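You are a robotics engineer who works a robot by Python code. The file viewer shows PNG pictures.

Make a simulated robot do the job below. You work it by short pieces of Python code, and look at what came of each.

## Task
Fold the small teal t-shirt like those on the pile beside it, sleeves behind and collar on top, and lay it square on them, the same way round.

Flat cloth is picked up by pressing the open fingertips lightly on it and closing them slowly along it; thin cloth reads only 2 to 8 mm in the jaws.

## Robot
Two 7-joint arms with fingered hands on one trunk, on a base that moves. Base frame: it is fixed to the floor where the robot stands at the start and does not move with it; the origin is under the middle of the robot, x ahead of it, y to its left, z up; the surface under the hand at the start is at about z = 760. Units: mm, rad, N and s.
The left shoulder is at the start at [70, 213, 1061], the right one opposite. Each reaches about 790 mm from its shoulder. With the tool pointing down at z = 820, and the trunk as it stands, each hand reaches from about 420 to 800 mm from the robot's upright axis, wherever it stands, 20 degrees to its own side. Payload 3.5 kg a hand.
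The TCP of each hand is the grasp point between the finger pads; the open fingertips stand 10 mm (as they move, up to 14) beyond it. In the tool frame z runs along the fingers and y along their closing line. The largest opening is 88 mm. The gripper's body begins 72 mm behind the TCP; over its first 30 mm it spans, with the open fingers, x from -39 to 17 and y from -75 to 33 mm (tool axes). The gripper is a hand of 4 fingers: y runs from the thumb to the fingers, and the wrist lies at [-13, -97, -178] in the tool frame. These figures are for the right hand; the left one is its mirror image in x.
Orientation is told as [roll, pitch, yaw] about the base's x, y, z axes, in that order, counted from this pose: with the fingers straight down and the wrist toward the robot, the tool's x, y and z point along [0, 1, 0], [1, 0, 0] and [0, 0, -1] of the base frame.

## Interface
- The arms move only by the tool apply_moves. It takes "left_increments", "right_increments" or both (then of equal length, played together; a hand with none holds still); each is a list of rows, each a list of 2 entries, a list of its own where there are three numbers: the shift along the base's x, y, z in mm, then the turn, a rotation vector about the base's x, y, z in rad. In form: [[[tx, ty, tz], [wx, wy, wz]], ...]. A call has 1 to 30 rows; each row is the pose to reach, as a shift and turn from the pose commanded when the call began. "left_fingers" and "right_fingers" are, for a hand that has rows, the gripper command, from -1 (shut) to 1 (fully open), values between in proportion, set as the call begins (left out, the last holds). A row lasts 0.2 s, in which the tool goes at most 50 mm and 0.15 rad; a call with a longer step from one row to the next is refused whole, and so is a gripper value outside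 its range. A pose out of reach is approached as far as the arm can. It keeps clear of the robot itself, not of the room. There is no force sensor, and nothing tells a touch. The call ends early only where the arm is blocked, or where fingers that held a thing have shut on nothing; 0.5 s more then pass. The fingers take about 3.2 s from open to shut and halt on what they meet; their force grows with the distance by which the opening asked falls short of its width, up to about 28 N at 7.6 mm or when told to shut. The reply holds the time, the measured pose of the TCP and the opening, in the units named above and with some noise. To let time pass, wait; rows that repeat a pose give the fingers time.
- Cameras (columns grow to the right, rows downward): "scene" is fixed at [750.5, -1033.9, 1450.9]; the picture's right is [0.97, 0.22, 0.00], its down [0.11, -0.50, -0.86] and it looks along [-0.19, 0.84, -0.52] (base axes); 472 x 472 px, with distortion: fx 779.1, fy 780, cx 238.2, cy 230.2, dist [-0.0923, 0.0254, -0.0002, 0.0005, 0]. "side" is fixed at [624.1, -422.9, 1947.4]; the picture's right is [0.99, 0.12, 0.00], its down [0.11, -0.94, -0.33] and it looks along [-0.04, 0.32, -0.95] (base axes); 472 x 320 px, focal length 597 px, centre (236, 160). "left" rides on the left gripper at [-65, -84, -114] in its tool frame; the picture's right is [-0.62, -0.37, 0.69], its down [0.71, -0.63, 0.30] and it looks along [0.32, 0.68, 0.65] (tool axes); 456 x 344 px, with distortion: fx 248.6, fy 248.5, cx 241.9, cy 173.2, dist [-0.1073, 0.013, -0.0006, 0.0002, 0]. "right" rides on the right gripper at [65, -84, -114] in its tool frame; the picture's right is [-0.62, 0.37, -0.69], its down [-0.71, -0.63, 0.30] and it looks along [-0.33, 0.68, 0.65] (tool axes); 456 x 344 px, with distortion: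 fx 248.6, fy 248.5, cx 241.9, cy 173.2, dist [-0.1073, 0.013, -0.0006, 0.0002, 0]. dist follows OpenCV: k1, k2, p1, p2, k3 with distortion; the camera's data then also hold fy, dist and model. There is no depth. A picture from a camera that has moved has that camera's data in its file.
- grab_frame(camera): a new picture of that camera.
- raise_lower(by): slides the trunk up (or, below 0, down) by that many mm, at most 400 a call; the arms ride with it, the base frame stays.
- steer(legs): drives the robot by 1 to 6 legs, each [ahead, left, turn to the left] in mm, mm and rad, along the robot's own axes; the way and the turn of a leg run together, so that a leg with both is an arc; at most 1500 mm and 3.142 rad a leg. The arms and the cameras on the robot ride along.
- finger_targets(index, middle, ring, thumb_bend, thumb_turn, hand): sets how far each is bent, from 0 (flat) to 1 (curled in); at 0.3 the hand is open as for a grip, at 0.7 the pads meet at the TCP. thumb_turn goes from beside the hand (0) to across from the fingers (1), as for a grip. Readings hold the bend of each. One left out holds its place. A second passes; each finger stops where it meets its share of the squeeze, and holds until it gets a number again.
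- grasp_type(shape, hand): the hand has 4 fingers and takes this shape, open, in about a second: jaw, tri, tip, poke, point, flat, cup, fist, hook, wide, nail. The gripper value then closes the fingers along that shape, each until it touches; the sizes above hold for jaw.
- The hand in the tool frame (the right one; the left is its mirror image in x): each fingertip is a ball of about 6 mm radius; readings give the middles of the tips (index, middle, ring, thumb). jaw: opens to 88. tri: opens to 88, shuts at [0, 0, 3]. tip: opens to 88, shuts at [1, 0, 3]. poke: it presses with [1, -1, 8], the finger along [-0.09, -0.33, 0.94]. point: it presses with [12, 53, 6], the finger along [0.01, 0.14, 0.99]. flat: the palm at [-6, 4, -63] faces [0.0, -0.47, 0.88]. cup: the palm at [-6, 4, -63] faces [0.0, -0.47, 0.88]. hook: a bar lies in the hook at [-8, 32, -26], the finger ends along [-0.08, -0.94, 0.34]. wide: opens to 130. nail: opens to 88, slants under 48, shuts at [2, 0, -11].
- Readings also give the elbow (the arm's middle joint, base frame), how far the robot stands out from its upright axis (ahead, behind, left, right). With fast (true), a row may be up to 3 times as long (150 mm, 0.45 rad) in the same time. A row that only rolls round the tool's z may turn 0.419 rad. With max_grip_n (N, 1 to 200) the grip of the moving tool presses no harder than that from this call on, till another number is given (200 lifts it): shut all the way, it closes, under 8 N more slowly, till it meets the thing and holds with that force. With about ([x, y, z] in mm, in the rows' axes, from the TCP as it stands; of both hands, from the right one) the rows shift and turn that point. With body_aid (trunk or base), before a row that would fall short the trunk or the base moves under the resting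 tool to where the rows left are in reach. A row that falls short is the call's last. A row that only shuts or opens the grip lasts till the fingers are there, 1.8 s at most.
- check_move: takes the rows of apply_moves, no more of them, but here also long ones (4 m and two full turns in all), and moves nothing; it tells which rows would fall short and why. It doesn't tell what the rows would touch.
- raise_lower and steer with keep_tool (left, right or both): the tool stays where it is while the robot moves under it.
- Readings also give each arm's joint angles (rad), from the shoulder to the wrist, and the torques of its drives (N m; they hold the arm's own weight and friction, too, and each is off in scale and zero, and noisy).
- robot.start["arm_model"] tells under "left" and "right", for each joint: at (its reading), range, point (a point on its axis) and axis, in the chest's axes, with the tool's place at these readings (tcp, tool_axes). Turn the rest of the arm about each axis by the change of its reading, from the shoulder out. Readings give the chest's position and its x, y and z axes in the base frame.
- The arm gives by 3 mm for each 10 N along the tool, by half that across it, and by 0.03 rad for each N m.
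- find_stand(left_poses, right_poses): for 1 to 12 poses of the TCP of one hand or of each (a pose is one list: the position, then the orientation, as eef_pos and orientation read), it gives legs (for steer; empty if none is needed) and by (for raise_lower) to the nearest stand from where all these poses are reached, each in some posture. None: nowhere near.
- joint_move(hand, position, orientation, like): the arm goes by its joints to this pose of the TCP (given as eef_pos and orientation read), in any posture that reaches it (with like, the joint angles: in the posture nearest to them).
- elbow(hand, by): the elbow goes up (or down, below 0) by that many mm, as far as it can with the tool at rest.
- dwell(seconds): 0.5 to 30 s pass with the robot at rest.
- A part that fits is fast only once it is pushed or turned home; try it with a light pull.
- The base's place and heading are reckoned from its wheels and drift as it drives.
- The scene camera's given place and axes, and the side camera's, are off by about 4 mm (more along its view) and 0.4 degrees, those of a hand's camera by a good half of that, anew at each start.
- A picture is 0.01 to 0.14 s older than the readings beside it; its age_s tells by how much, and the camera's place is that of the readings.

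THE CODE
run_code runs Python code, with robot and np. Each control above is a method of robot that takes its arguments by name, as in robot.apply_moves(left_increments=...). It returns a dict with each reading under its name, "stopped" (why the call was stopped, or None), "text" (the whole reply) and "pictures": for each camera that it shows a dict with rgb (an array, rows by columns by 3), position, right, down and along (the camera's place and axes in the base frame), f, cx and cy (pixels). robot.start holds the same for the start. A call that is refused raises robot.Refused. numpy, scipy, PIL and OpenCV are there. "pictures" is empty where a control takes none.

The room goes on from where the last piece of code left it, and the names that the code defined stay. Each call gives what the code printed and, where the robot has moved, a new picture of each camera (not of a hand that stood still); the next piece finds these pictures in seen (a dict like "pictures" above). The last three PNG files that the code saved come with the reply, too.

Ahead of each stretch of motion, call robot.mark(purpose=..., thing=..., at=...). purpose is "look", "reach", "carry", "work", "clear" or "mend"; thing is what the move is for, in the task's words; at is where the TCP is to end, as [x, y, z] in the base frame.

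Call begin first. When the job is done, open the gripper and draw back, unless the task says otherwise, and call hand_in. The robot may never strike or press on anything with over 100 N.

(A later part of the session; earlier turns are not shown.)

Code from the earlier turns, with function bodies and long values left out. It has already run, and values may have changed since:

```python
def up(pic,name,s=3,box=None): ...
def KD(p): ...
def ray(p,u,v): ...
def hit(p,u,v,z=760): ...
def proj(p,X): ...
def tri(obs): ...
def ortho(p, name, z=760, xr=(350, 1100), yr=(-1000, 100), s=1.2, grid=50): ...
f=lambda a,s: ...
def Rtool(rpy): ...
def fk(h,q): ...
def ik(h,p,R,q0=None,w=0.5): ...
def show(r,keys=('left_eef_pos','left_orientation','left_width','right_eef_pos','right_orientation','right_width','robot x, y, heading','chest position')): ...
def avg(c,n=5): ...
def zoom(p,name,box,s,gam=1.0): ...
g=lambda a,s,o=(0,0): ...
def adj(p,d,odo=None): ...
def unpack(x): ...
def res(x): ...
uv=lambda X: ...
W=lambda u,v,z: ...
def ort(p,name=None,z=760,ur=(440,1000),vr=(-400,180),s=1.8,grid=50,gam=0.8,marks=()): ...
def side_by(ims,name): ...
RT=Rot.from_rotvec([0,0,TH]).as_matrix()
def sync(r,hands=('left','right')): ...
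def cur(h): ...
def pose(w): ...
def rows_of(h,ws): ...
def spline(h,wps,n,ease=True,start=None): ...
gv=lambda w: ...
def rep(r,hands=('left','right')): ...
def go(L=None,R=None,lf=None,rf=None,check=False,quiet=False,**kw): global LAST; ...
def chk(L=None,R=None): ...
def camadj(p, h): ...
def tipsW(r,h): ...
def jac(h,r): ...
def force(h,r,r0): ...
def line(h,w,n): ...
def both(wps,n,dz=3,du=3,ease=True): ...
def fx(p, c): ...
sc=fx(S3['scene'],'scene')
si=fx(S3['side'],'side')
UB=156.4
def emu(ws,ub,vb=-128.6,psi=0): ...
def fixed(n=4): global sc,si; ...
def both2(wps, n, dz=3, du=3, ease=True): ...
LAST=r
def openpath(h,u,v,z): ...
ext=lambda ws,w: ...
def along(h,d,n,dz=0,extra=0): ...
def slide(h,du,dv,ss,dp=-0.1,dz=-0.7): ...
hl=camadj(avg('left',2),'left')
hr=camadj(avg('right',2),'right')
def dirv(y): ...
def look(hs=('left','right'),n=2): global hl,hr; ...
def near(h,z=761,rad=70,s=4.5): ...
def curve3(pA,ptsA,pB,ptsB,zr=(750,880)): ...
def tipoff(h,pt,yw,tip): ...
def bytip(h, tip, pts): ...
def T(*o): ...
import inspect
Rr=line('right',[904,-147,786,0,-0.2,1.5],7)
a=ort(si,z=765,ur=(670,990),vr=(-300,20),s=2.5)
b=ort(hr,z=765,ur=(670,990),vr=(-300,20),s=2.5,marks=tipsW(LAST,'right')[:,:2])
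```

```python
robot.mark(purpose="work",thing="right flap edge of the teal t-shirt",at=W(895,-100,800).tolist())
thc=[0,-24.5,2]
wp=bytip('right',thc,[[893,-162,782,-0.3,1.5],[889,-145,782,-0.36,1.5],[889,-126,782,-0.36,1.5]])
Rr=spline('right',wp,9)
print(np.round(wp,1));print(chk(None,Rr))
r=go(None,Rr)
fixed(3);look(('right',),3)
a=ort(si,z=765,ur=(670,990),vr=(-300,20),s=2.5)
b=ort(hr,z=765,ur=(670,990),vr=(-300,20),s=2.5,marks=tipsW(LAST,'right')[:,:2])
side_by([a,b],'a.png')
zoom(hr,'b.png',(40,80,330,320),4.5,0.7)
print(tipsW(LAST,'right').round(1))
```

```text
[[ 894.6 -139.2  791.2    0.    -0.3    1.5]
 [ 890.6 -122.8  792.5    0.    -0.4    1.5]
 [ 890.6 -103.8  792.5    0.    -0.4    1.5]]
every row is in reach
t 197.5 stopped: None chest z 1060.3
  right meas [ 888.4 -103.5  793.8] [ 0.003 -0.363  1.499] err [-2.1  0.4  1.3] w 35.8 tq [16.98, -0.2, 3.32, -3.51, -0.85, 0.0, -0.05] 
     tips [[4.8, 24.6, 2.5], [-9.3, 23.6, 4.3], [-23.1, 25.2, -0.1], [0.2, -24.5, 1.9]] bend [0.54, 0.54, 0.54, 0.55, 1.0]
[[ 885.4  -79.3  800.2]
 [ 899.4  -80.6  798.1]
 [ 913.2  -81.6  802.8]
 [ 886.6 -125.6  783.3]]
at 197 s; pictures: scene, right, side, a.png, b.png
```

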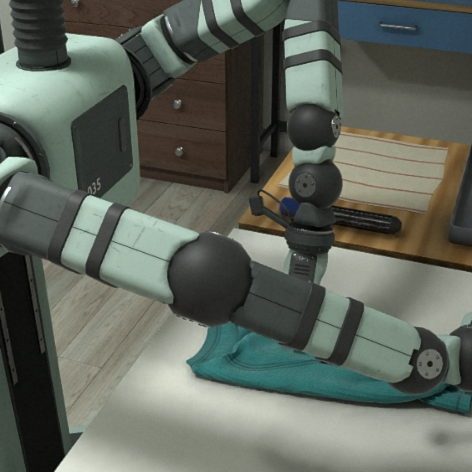

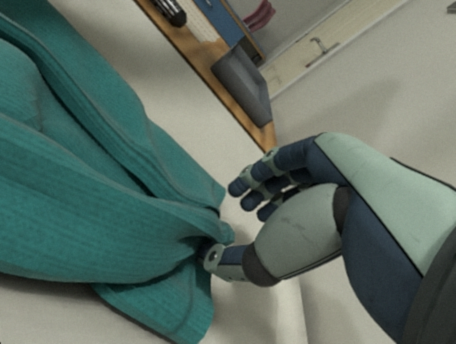

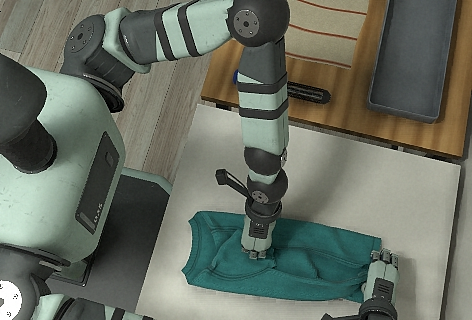

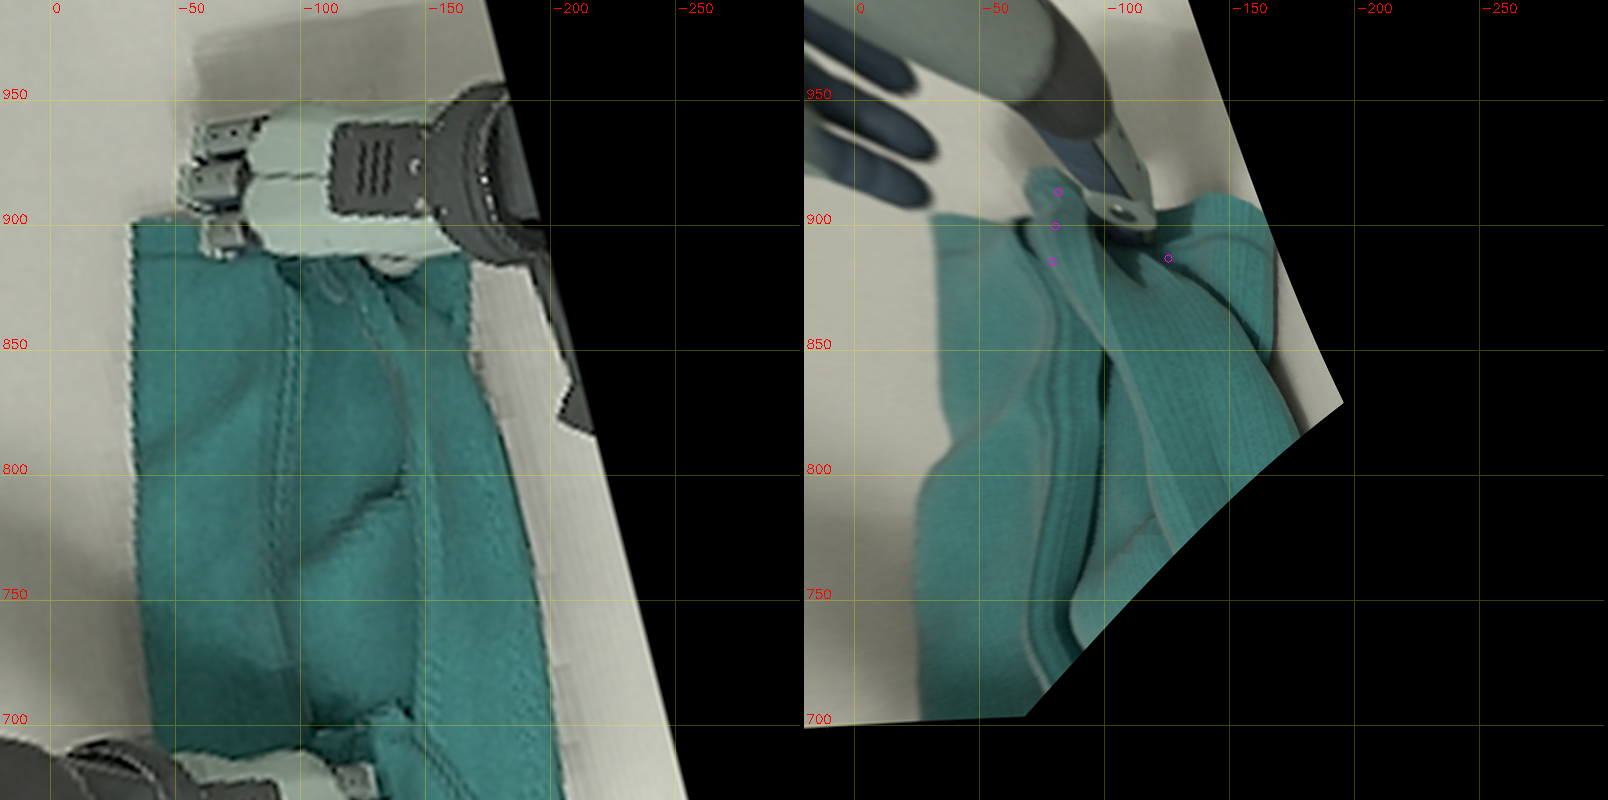

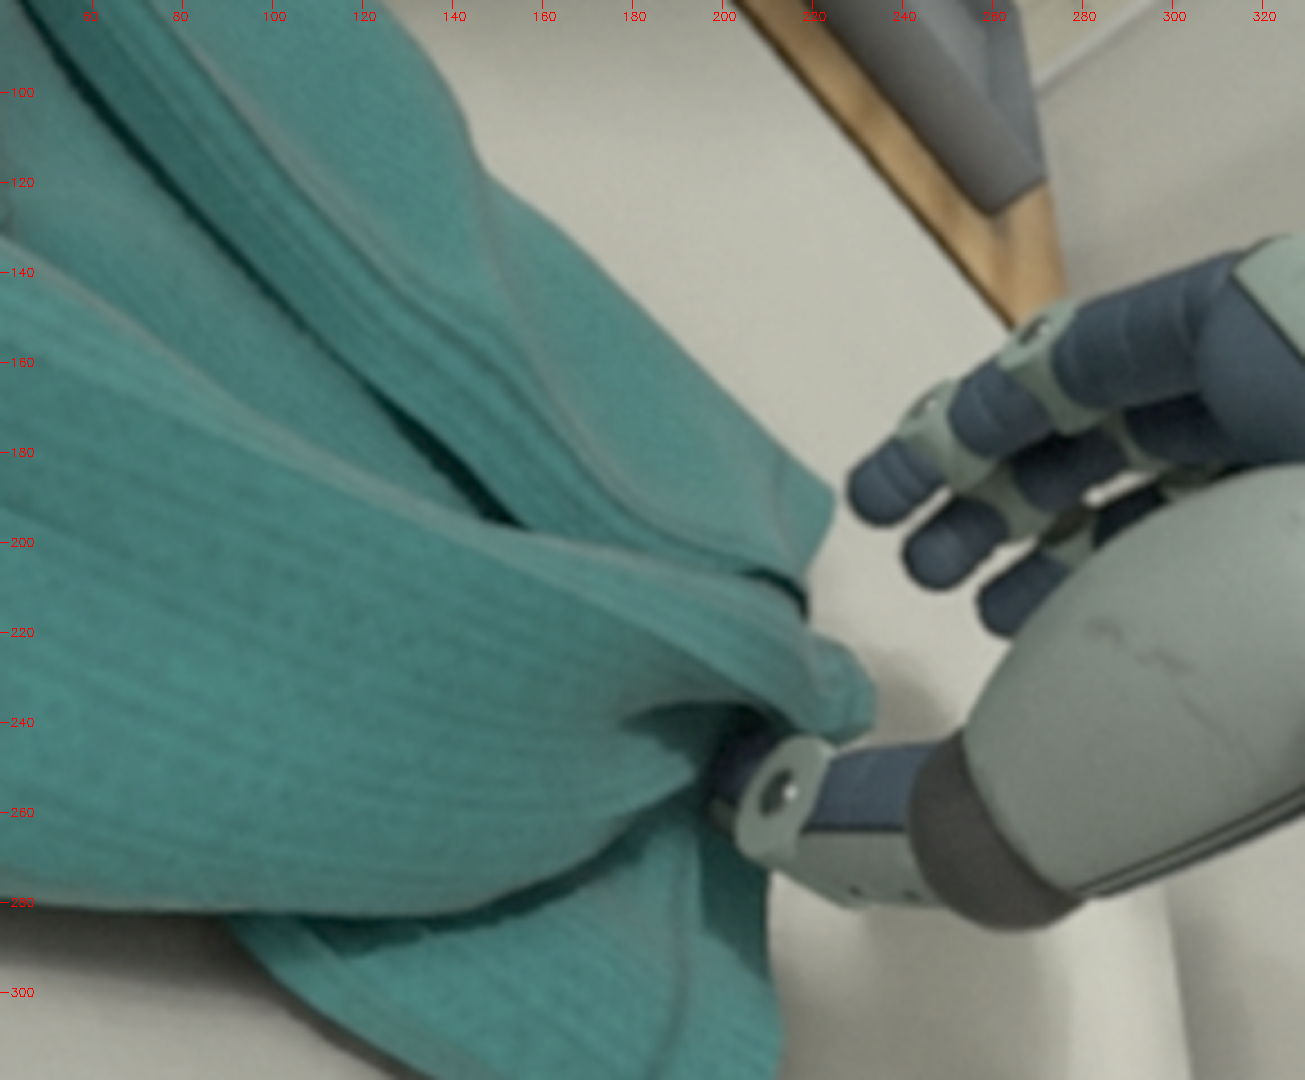

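```python
robot.mark(purpose="work",thing="right flap of the teal t-shirt",at=W(890,-130,786).tolist())
wp=bytip('right',thc,[[889,-127,775,-0.36,1.5],[889,-138,774.5,-0.36,1.5],[889,-152,774.5,-0.36,1.5]])
Rr=spline('right',wp,8)
r0=LAST
r=go(None,Rr)
print(force('right',r,r0).round(1))
fixed(3);look(('right',),3)
a=ort(si,z=765,ur=(670,990),vr=(-300,20),s=2.5)
b=ort(hr,z=765,ur=(670,990),vr=(-300,20),s=2.5,marks=tipsW(LAST,'right')[:,:2])
side_by([a,b],'a.png')
zoom(hr,'b.png',(40,80,330,320),4.5,0.7)
print(tipsW(LAST,'right').round(1))
```

```text
t 199.7 stopped: None chest z 1060.3
  right meas [ 888.2 -129.   786.3] [ 0.003 -0.363  1.499] err [-2.4  0.8  1.3] w 35.8 tq [17.51, 0.36, 2.83, -3.01, -0.98, 0.15, 0.03] 
     tips [[4.8, 24.6, 2.5], [-9.3, 23.6, 4.3], [-23.1, 25.2, -0.1], [0.2, -24.5, 1.9]] bend [0.54, 0.54, 0.54, 0.55, 1.0]
[-0.2  0.1 -0.1]
[[ 885.1 -104.9  792.7]
 [ 899.2 -106.1  790.6]
 [ 912.9 -107.2  795.3]
 [ 886.4 -151.2  775.8]]
at 200 s; pictures: scene, right, side, a.png, b.png
```

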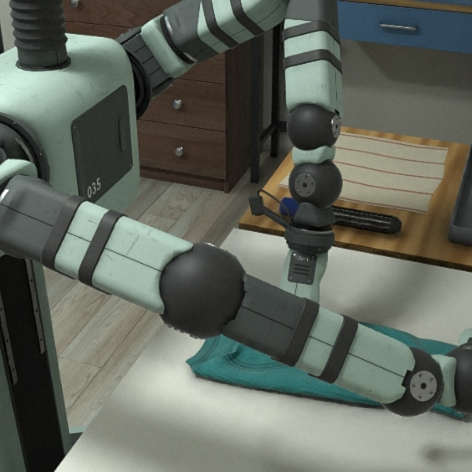

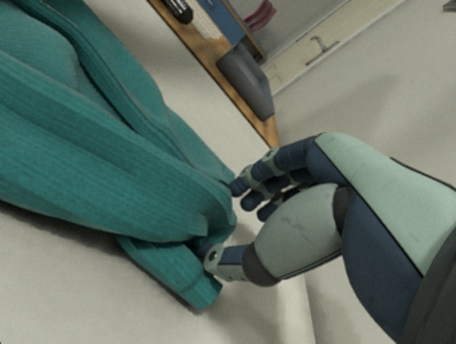

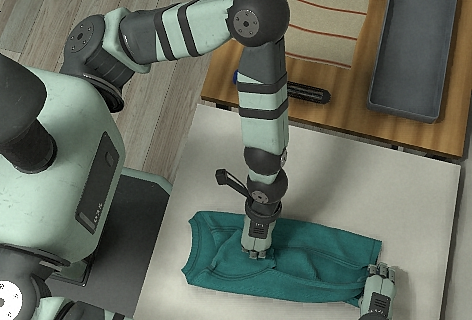

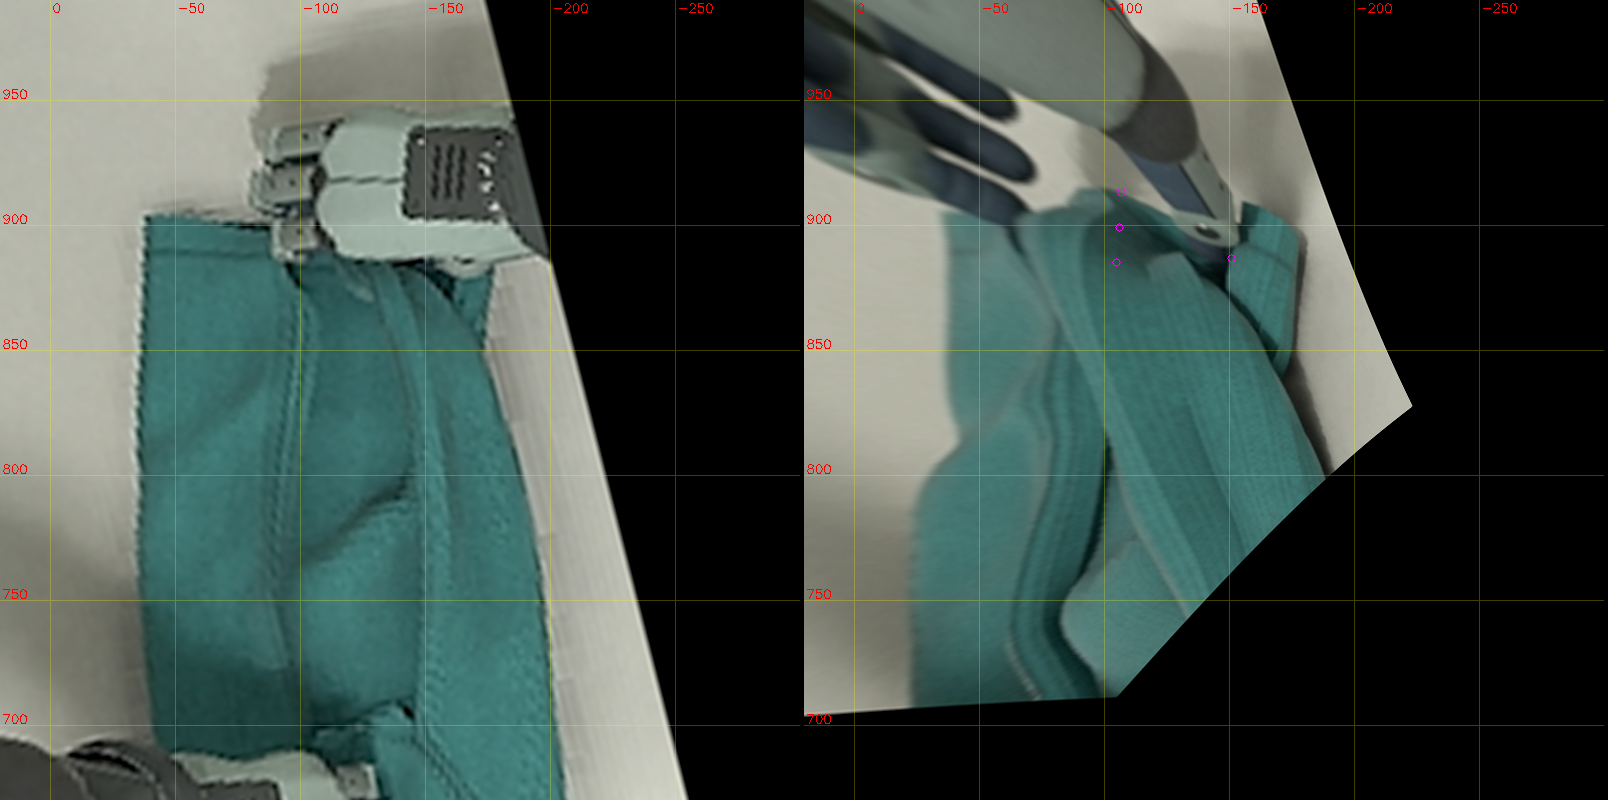

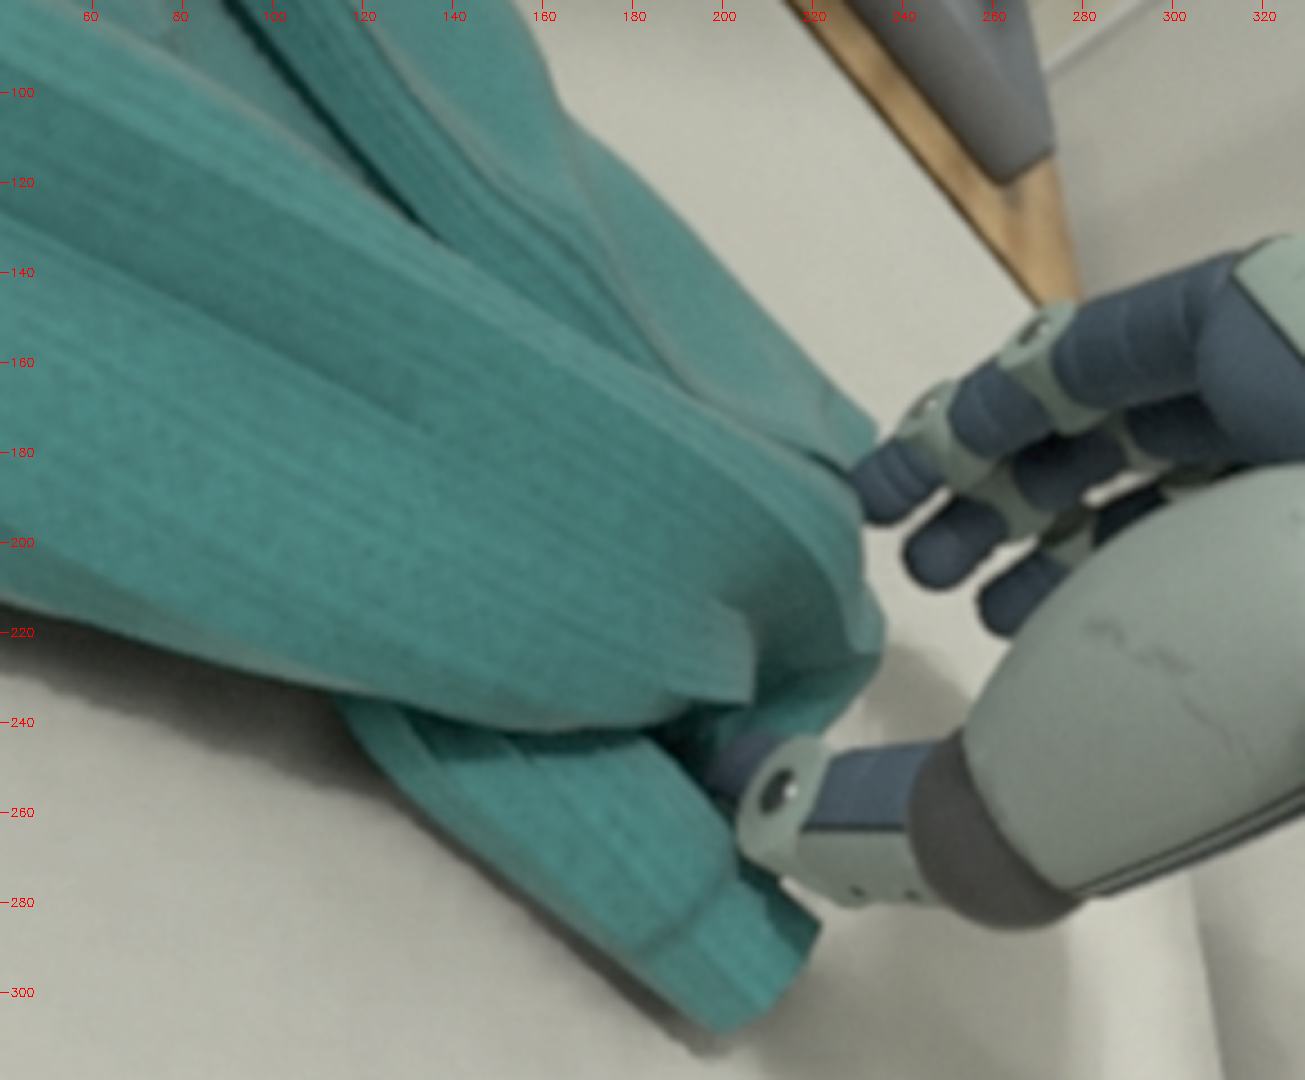

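```python
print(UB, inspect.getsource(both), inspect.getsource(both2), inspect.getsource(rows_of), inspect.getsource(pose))
L=spline('left',[[650,-78,815,0,0.25,-1.4],[760,-40,850,-0.05,0.15,-0.9],[850,-20,850,-0.12,0.08,-0.45]],16)
Rr=spline('right',[[890,-134,815,0,-0.3,1.45],[880,-175,848,0.05,-0.1,0.95],[865,-200,850,0.12,0.08,0.45]],16)
print(chk(L,Rr))
```

```text
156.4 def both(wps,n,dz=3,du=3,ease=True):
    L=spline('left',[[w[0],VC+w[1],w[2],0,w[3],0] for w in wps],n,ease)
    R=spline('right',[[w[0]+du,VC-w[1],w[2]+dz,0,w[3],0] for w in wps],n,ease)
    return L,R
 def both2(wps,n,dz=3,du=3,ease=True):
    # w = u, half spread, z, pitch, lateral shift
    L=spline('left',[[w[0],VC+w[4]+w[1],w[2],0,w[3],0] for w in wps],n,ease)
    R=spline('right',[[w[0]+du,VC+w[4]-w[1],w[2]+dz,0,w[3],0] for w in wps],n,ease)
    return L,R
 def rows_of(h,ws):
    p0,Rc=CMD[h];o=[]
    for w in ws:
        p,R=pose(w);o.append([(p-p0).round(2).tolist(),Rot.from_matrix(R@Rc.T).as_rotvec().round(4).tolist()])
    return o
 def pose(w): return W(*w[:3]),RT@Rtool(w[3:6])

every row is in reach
at 200 s; pictures: scene, side
```

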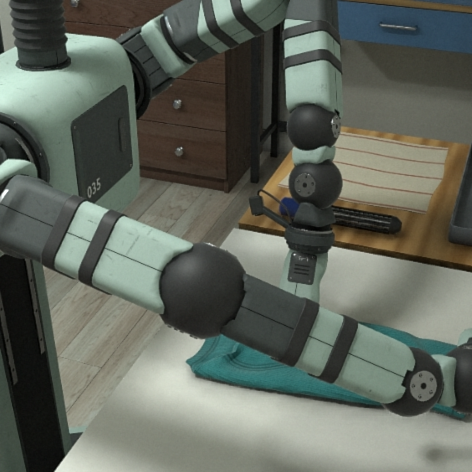

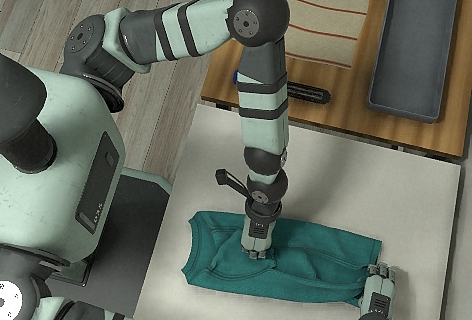

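```python
robot.mark(purpose="reach",thing="hem of the teal t-shirt",at=W(890,-60,775).tolist())
r=go(L,Rr,lf=gv(46),rf=gv(46))
fixed(4);look(n=3)
a=ort(si,z=765,ur=(470,990),vr=(-300,60),s=1.9)
b=ort(sc,z=765,ur=(470,990),vr=(-300,60),s=1.9)
side_by([a,b],'a.png')
side_by([zoom(hl,None,(0,0,456,344),1.8,0.8),zoom(hr,None,(0,0,456,344),1.8,0.8)],'b.png')
side_by([ort(hl,z=765,ur=(740,960),vr=(-230,0),s=3.3),ort(hr,z=765,ur=(740,960),vr=(-230,0),s=3.3)],'c.png')
```

```text
t 203.8 stopped: None chest z 1060.2
  left meas [847.7 -19.9 851.4] [-0.124  0.077 -0.453] err [-2.3  0.1  1.4] w 46.5 tq [15.57, -0.14, 3.94, -3.77, -0.8, 0.29, 0.02] 
     tips [[-5.1, 29.1, 3.4], [8.8, 28.6, 3.6], [22.3, 28.9, 0.5], [-0.7, -29.7, 2.8]] bend [0.49, 0.49, 0.49, 0.49, 1.0]
  right meas [ 862.5 -199.9  851.1] [0.119 0.079 0.449] err [-2.5  0.1  1.1] w 43.7 tq [14.76, -0.24, 3.58, -4.11, -0.63, 0.27, -0.06] 
     tips [[4.9, 28.2, 3.1], [-8.9, 28.5, 2.9], [-22.9, 29.9, 0.1], [-0.3, -29.7, 2.0]] bend [0.49, 0.49, 0.49, 0.52, 1.0]
at 204 s; pictures: scene, right, left, side, a.png, b.png, c.png
```

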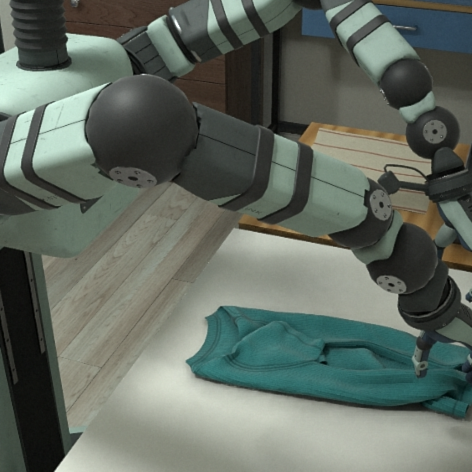

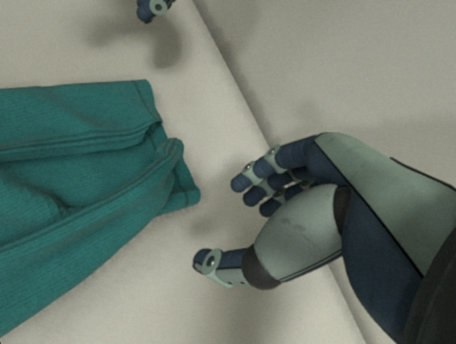

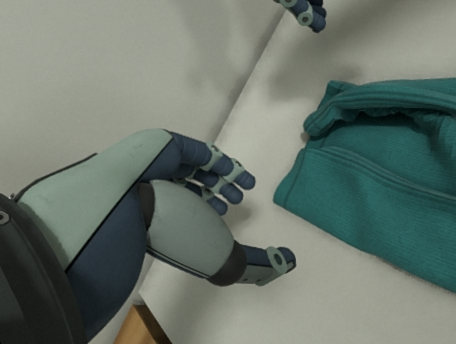

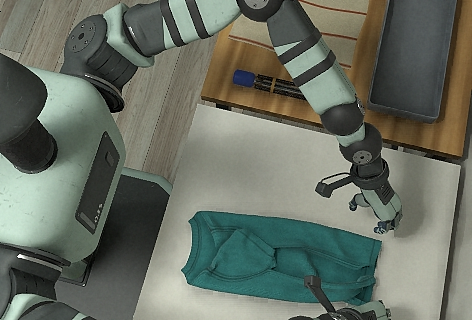

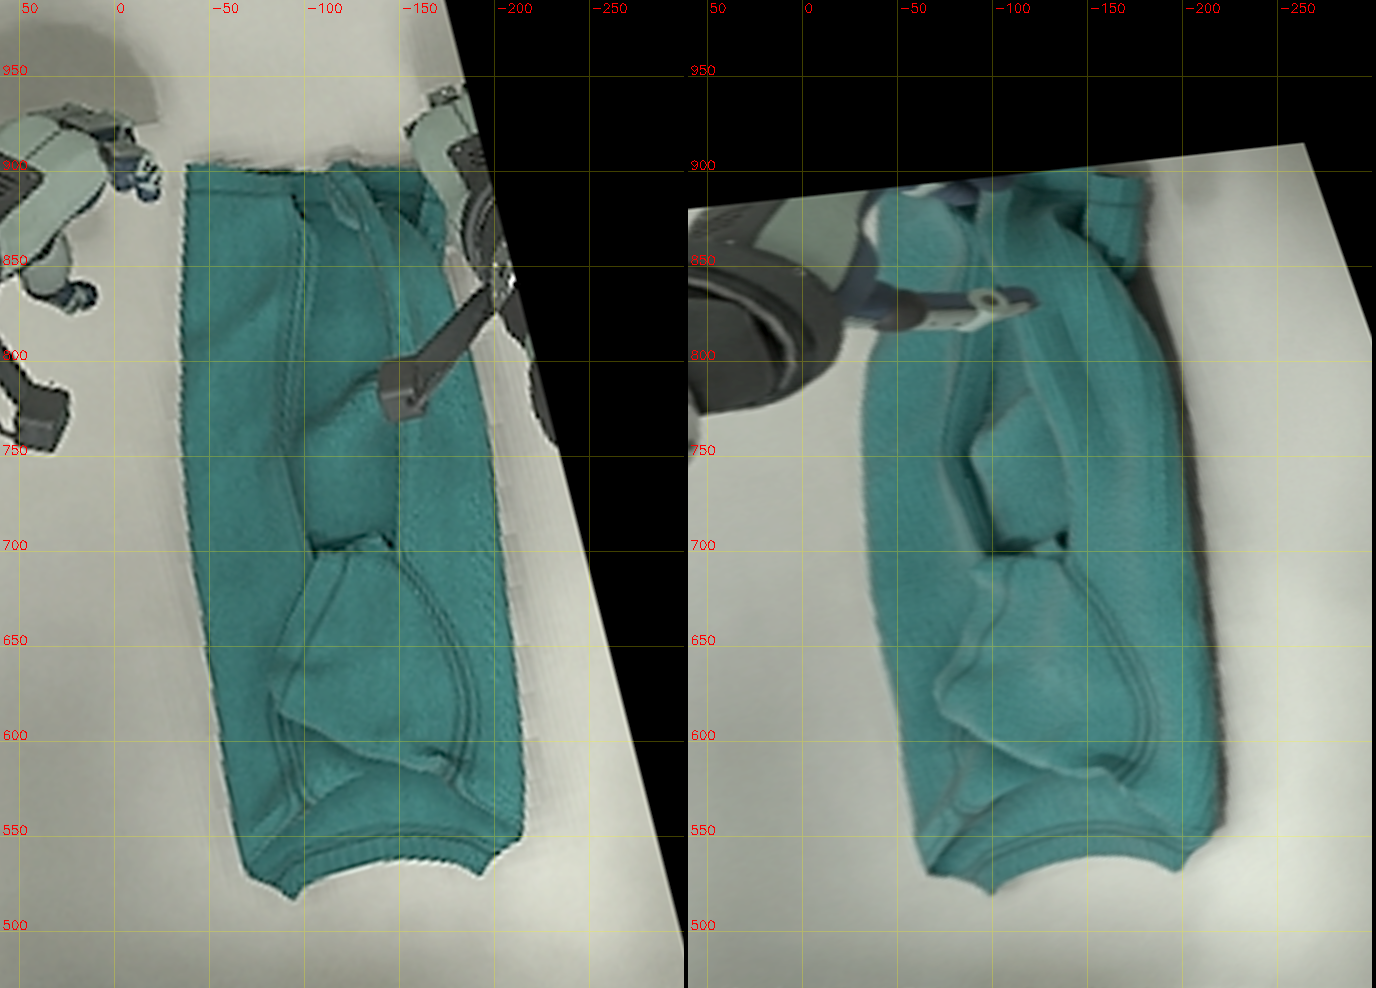

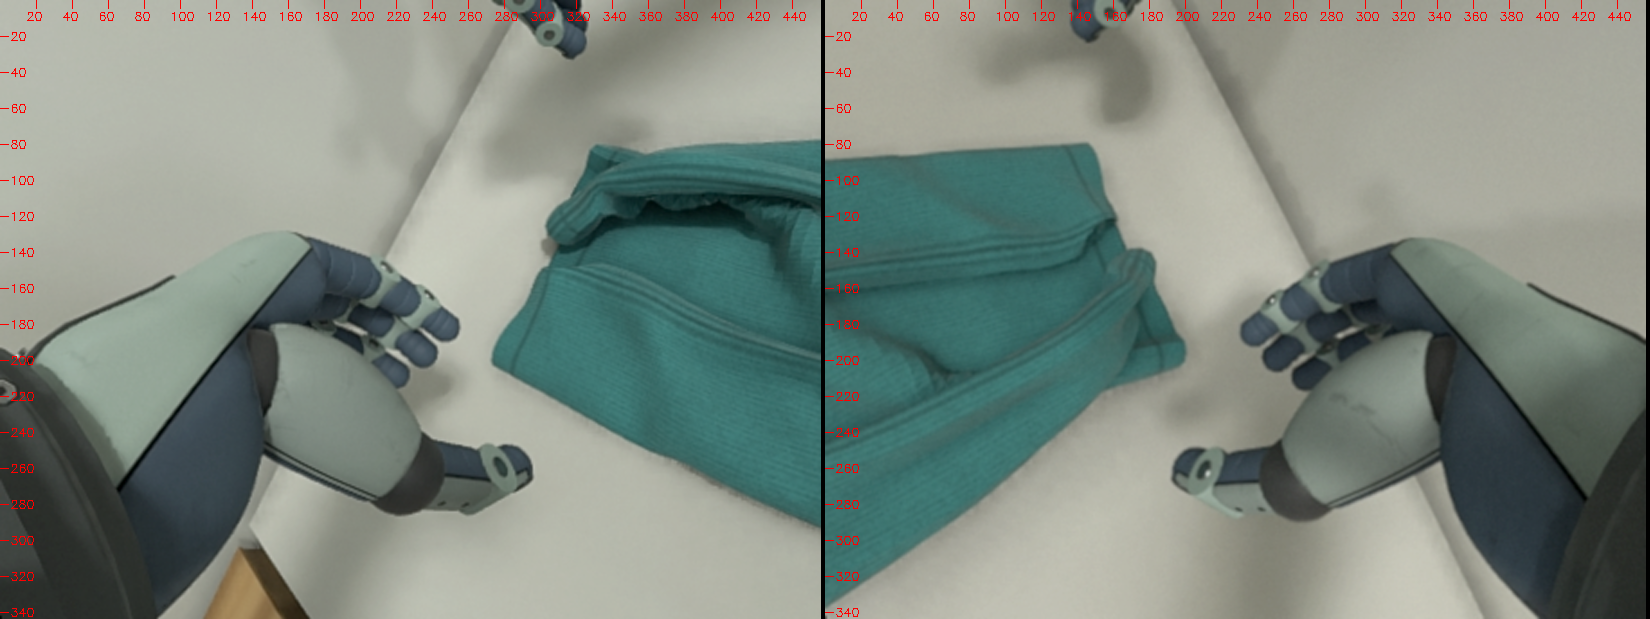

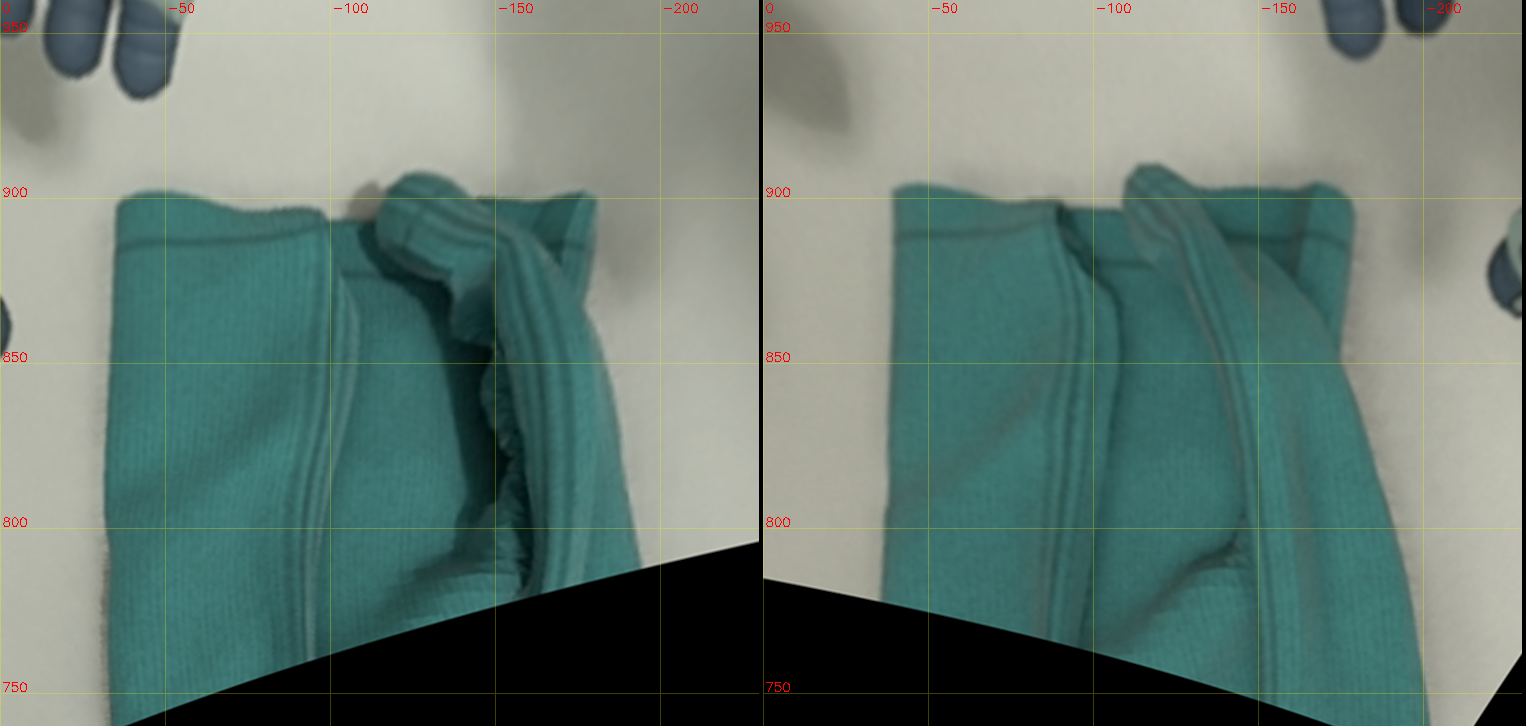

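```python
look(n=6)
zoom(hl,'a.png',(266,60,456,220),7,0.6)
zoom(hr,'b.png',(0,60,220,280),5.5,0.6)
zoom(sc,'c.png',(170,280,472,440),5,0.7)
```

```text
at 204 s; pictures: a.png, b.png, c.png
```

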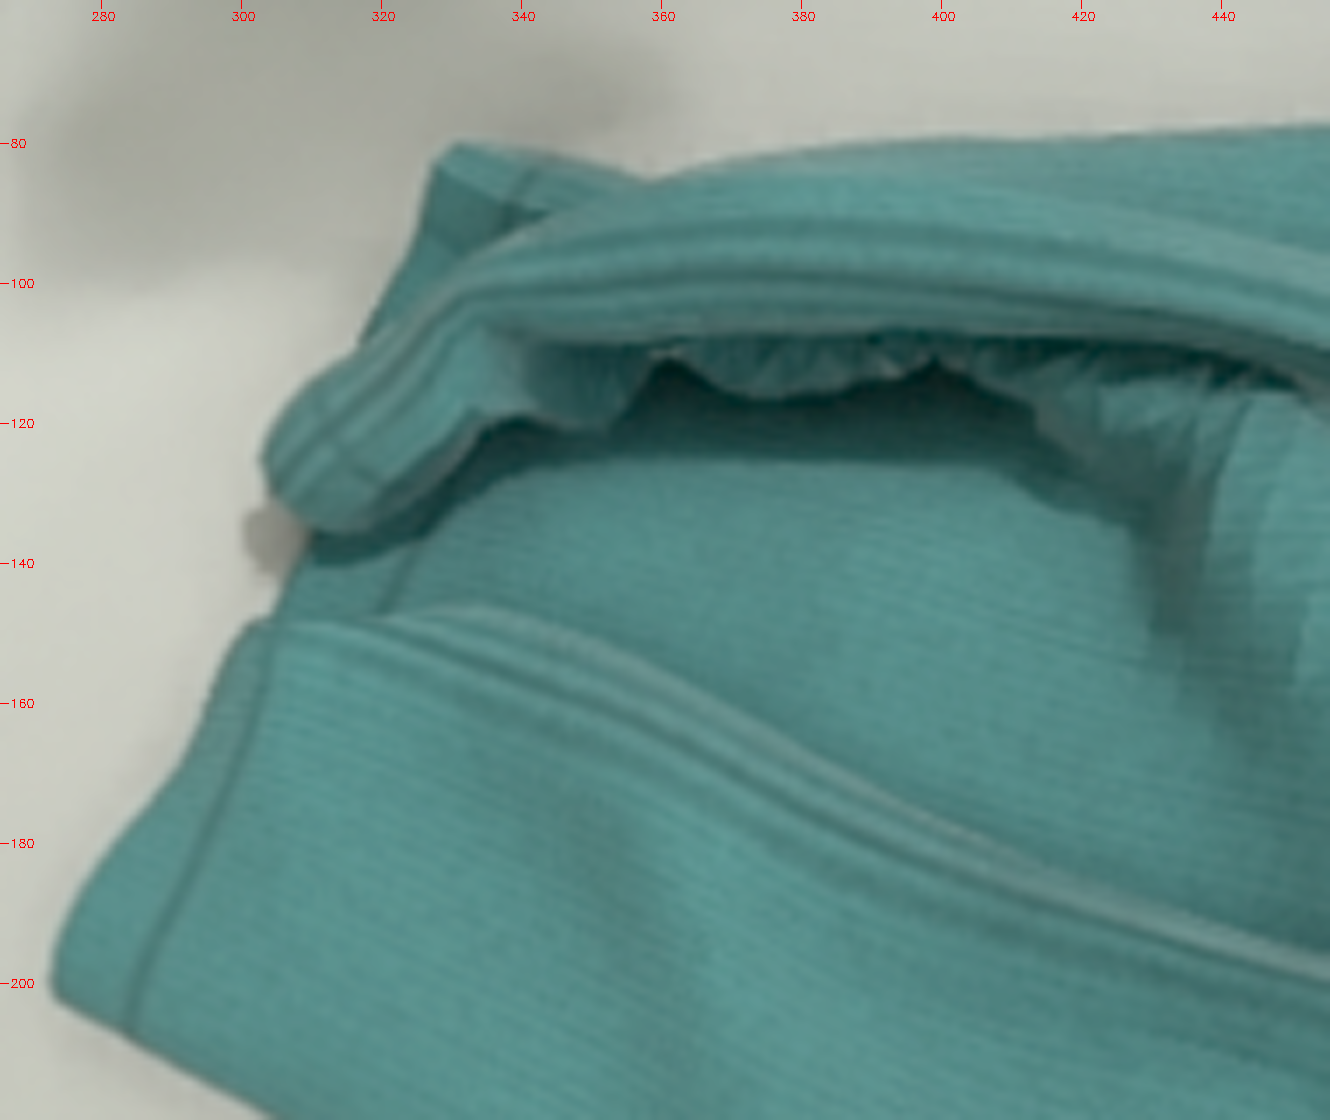

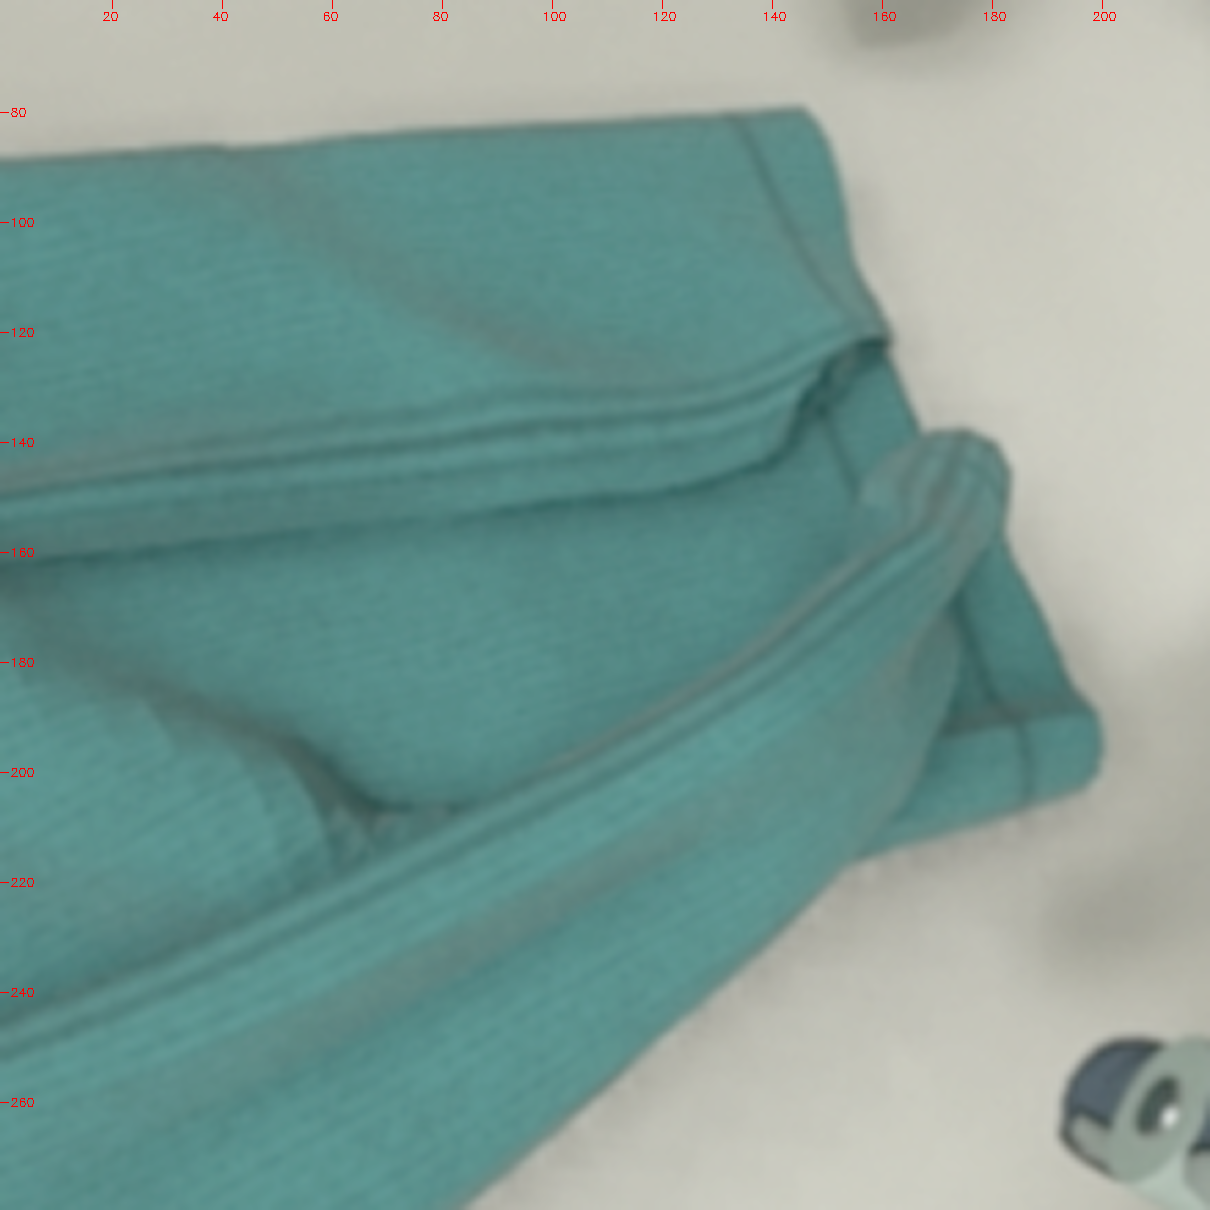

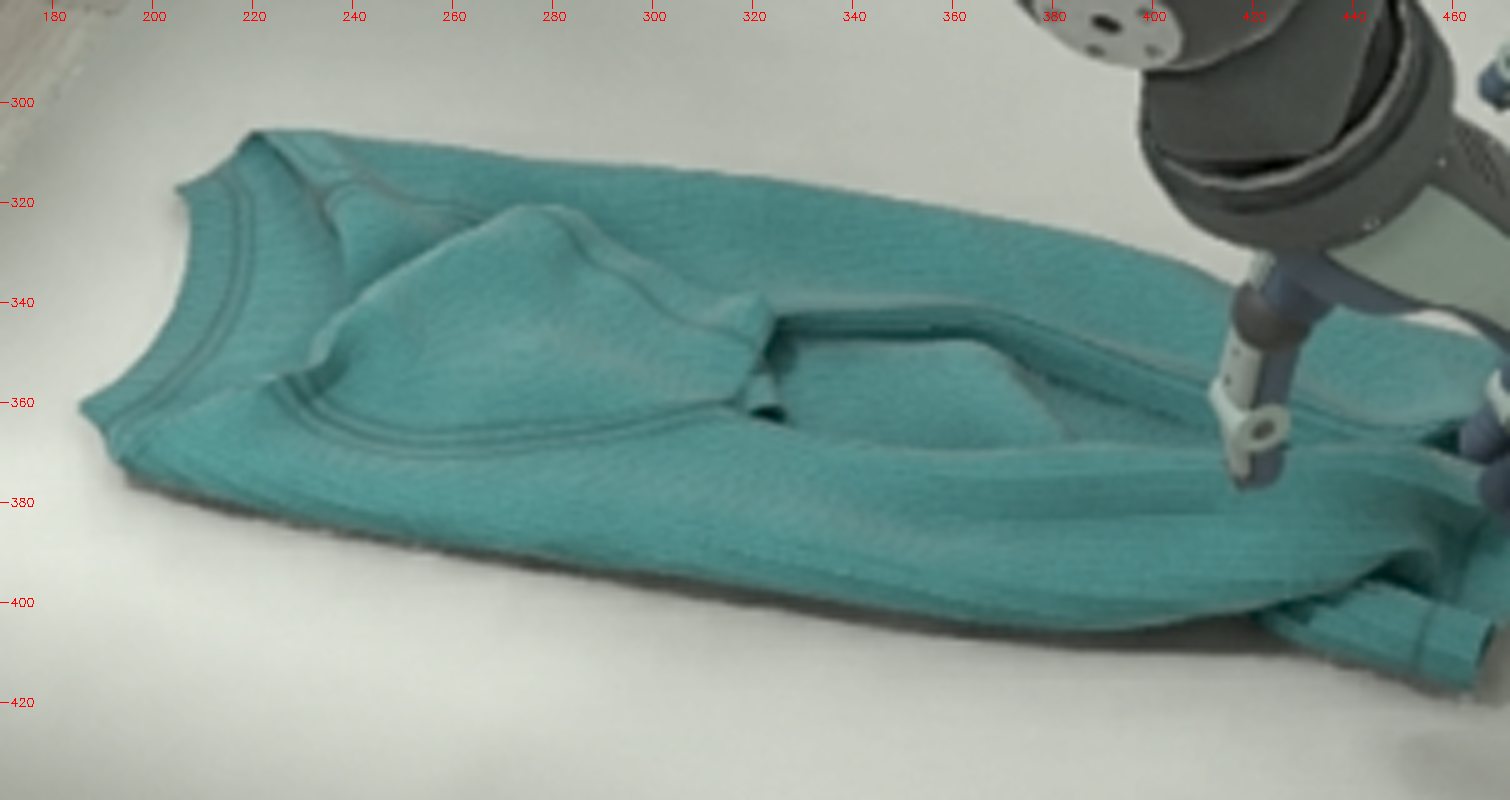

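```python
print({k:LAST[k] for k in LAST if 'base' in k or 'chest' in k})
def tipoff3(o,tip):
    return uvd(RT@Rtool(o)@np.array(tip,float))
def uvd(d): return RT.T@d
oL=[-0.12,0.12,-0.35];oR=[0.12,0.12,0.35]
tL=np.array([[-5,24.6,2.8],[9,24,4],[22.5,25,0.3],[-0.5,-24.7,2.3]]);tR=np.array([[4.8,24.6,2.5],[-9.3,23.6,4.3],[-23.1,25.2,-0.1],[0.2,-24.5,1.9]])
for o,t in((oL,tL),(oR,tR)):
    print(np.array([tipoff3(o,x) for x in t]).round(1))
for yw in (0.25,0.3,0.35,0.45):
  for sep in (90,100):
    print(yw,sep,chk([[887,-56,800,-0.12,0.12,-yw],[887,-56,770,-0.12,0.12,-yw]],[[887,-56-sep,800,0.12,0.12,yw],[887,-56-sep,775,0.12,0.12,yw]])[:260])
```

```text
{'chest position': [249.5, -159.4, 1060.2], 'chest axes': [[0.9917, -0.1286, -0.004], [0.1286, 0.9917, -0.0001], [0.004, -0.0004, 1.0]]}
[[ 20.9 -13.3  -5.1]
 [ 24.7  -0.   -7.9]
 [ 30.6  12.6  -6. ]
 [-23.6   7.8   0.7]]
[[ 21.   13.1  -4.8]
 [ 24.4  -0.4  -8.2]
 [ 31.1 -13.1  -5.7]
 [-23.2  -8.    1.1]]
0.25 90 every row is in reach
0.25 100 every row is in reach
0.3 90 every row is in reach
0.3 100 every row is in reach
0.35 90 every row is in reach
0.35 100 every row is in reach
0.45 90 every row is in reach
0.45 100 every row is in reach
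at 204 s; pictures: scene, side
```

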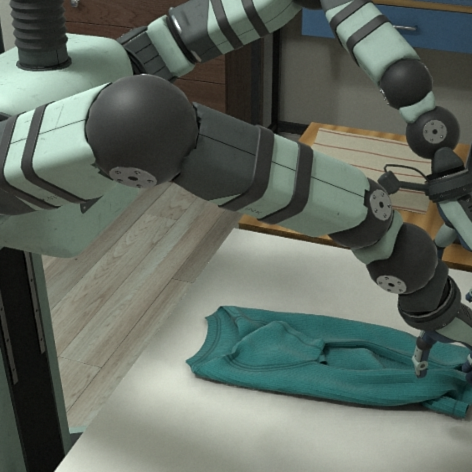

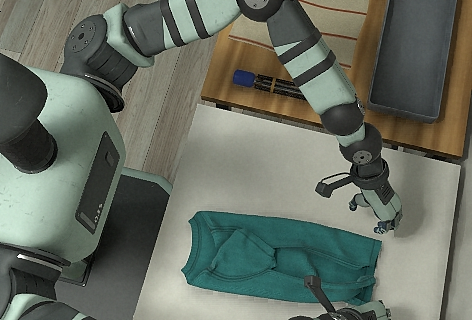

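```python
for rl,yw,sep in((0,0,100),(0,0,150),(0,0,170),(0.12,0.1,100),(0.12,0.2,90)):
    print(rl,yw,sep,chk([[887,-56,800,-rl,0.12,-yw],[887,-56,770,-rl,0.12,-yw]],[[887,-56-sep,800,rl,0.12,yw],[887,-56-sep,775,rl,0.12,yw]])[:300])
UB=266.4;VB=-124.0
def emu2(ws,ub,vb=VB):
    return [[w[0]-ub+UB,w[1]-vb+VB,*w[2:]] for w in ws]
def camat(h,w):
    return np.array(w[:3])+tipoff3(w[3:],[65 if h=='right' else -65,-84,-114])
for ub in(120,60,0,-60):
  for p in(-0.5,-0.8):
    L=[[710,-85,915,-0.2,0,-0.2],[560,-85,800,-0.2,-0.3,-0.2],[452,-85,775,-0.3,p,0],[470,-85,1000,-0.3,0,0]]
    Rr=[[710,-195,915,0.2,0,0.2],[560,-195,800,0.2,-0.3,0.2],[462,-195,775,0.3,p,0],[470,-195,1000,0.3,0,0]]
    print(ub,p,chk(emu2(L,ub),emu2(Rr,ub))[:330])
```

```text
0 0 100 left hand would fall short: row 1 (row 1: the arm would meet the other arm; short by 3.0 mm and 0.017 rad; another posture of the arm reaches the last pose; with body_aid the robot looks for a place from which the rows are in reach)
0 0 150 every row is in reach
0 0 170 every row is in reach
0.12 0.1 100 every row is in reach
0.12 0.2 90 every row is in reach
120 -0.5 left hand would fall short: row 3, 4 (row 3: joint 4 at its end (1 is at the shoulder); short by 13.0 mm and 0.035 rad; another posture of the arm reaches the last pose; with body_aid the robot looks for a place from which the rows are in reach)
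right hand would fall short: row 3, 4 (row 3: the arm can't take that pose from this
120 -0.8 left hand would fall short: row 3, 4 (row 3: joint 6 at its end (1 is at the shoulder); short by 30.0 mm and 0.14 rad; another posture of the arm reaches the last pose; with body_aid the robot looks for a place from which the rows are in reach)
right hand would fall short: row 3, 4 (row 3: the arm can't take that pose from this 
60 -0.5 left hand would fall short: row 4 (row 4: joint 4 at its end (1 is at the shoulder); short by 180.0 mm and 0.401 rad; another posture of the arm reaches the last pose; with body_aid the robot looks for a place from which the rows are in reach)
right hand would fall short: row 4 (row 4: joint 4 at its end (1 is at the shoulder); 
60 -0.8 left hand would fall short: row 3, 4 (row 3: joint 6 at its end (1 is at the shoulder); short by 6.0 mm and 0.035 rad; another posture of the arm reaches the last pose; with body_aid the robot looks for a place from which the rows are in reach)
right hand would fall short: row 4 (row 4: joint 5, 7 at its end (1 is at the shoulde
0 -0.5 every row is in reach
0 -0.8 left hand would fall short: row 4 (row 4: joint 3, 6 at its end (1 is at the shoulder); short by 47.0 mm and 0.175 rad; another posture of the arm reaches the last pose; with body_aid the robot looks for a place from which the rows are in reach)
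right hand would fall short: row 4 (row 4: joint 3, 6 at its end (1 is at the should
-60 -0.5 left hand would fall short: row 1 (row 1: the arm is stretched; short by 38.0 mm and 0.052 rad; another posture of the arm reaches the last pose; with body_aid the robot looks for a place from which the rows are in reach)
right hand would fall short: row 1 (row 1: the arm is stretched; short by 32.0 mm and 0.052 rad; another pos
-60 -0.8 left hand would fall short: row 1 (row 1: the arm is stretched; short by 38.0 mm and 0.052 rad; another posture of the arm reaches the last pose; with body_aid the robot looks for a place from which the rows are in reach)
right hand would fall short: row 1 (row 1: the arm is stretched; short by 32.0 mm and 0.052 rad; another pos
at 204 s; pictures: scene, side
```

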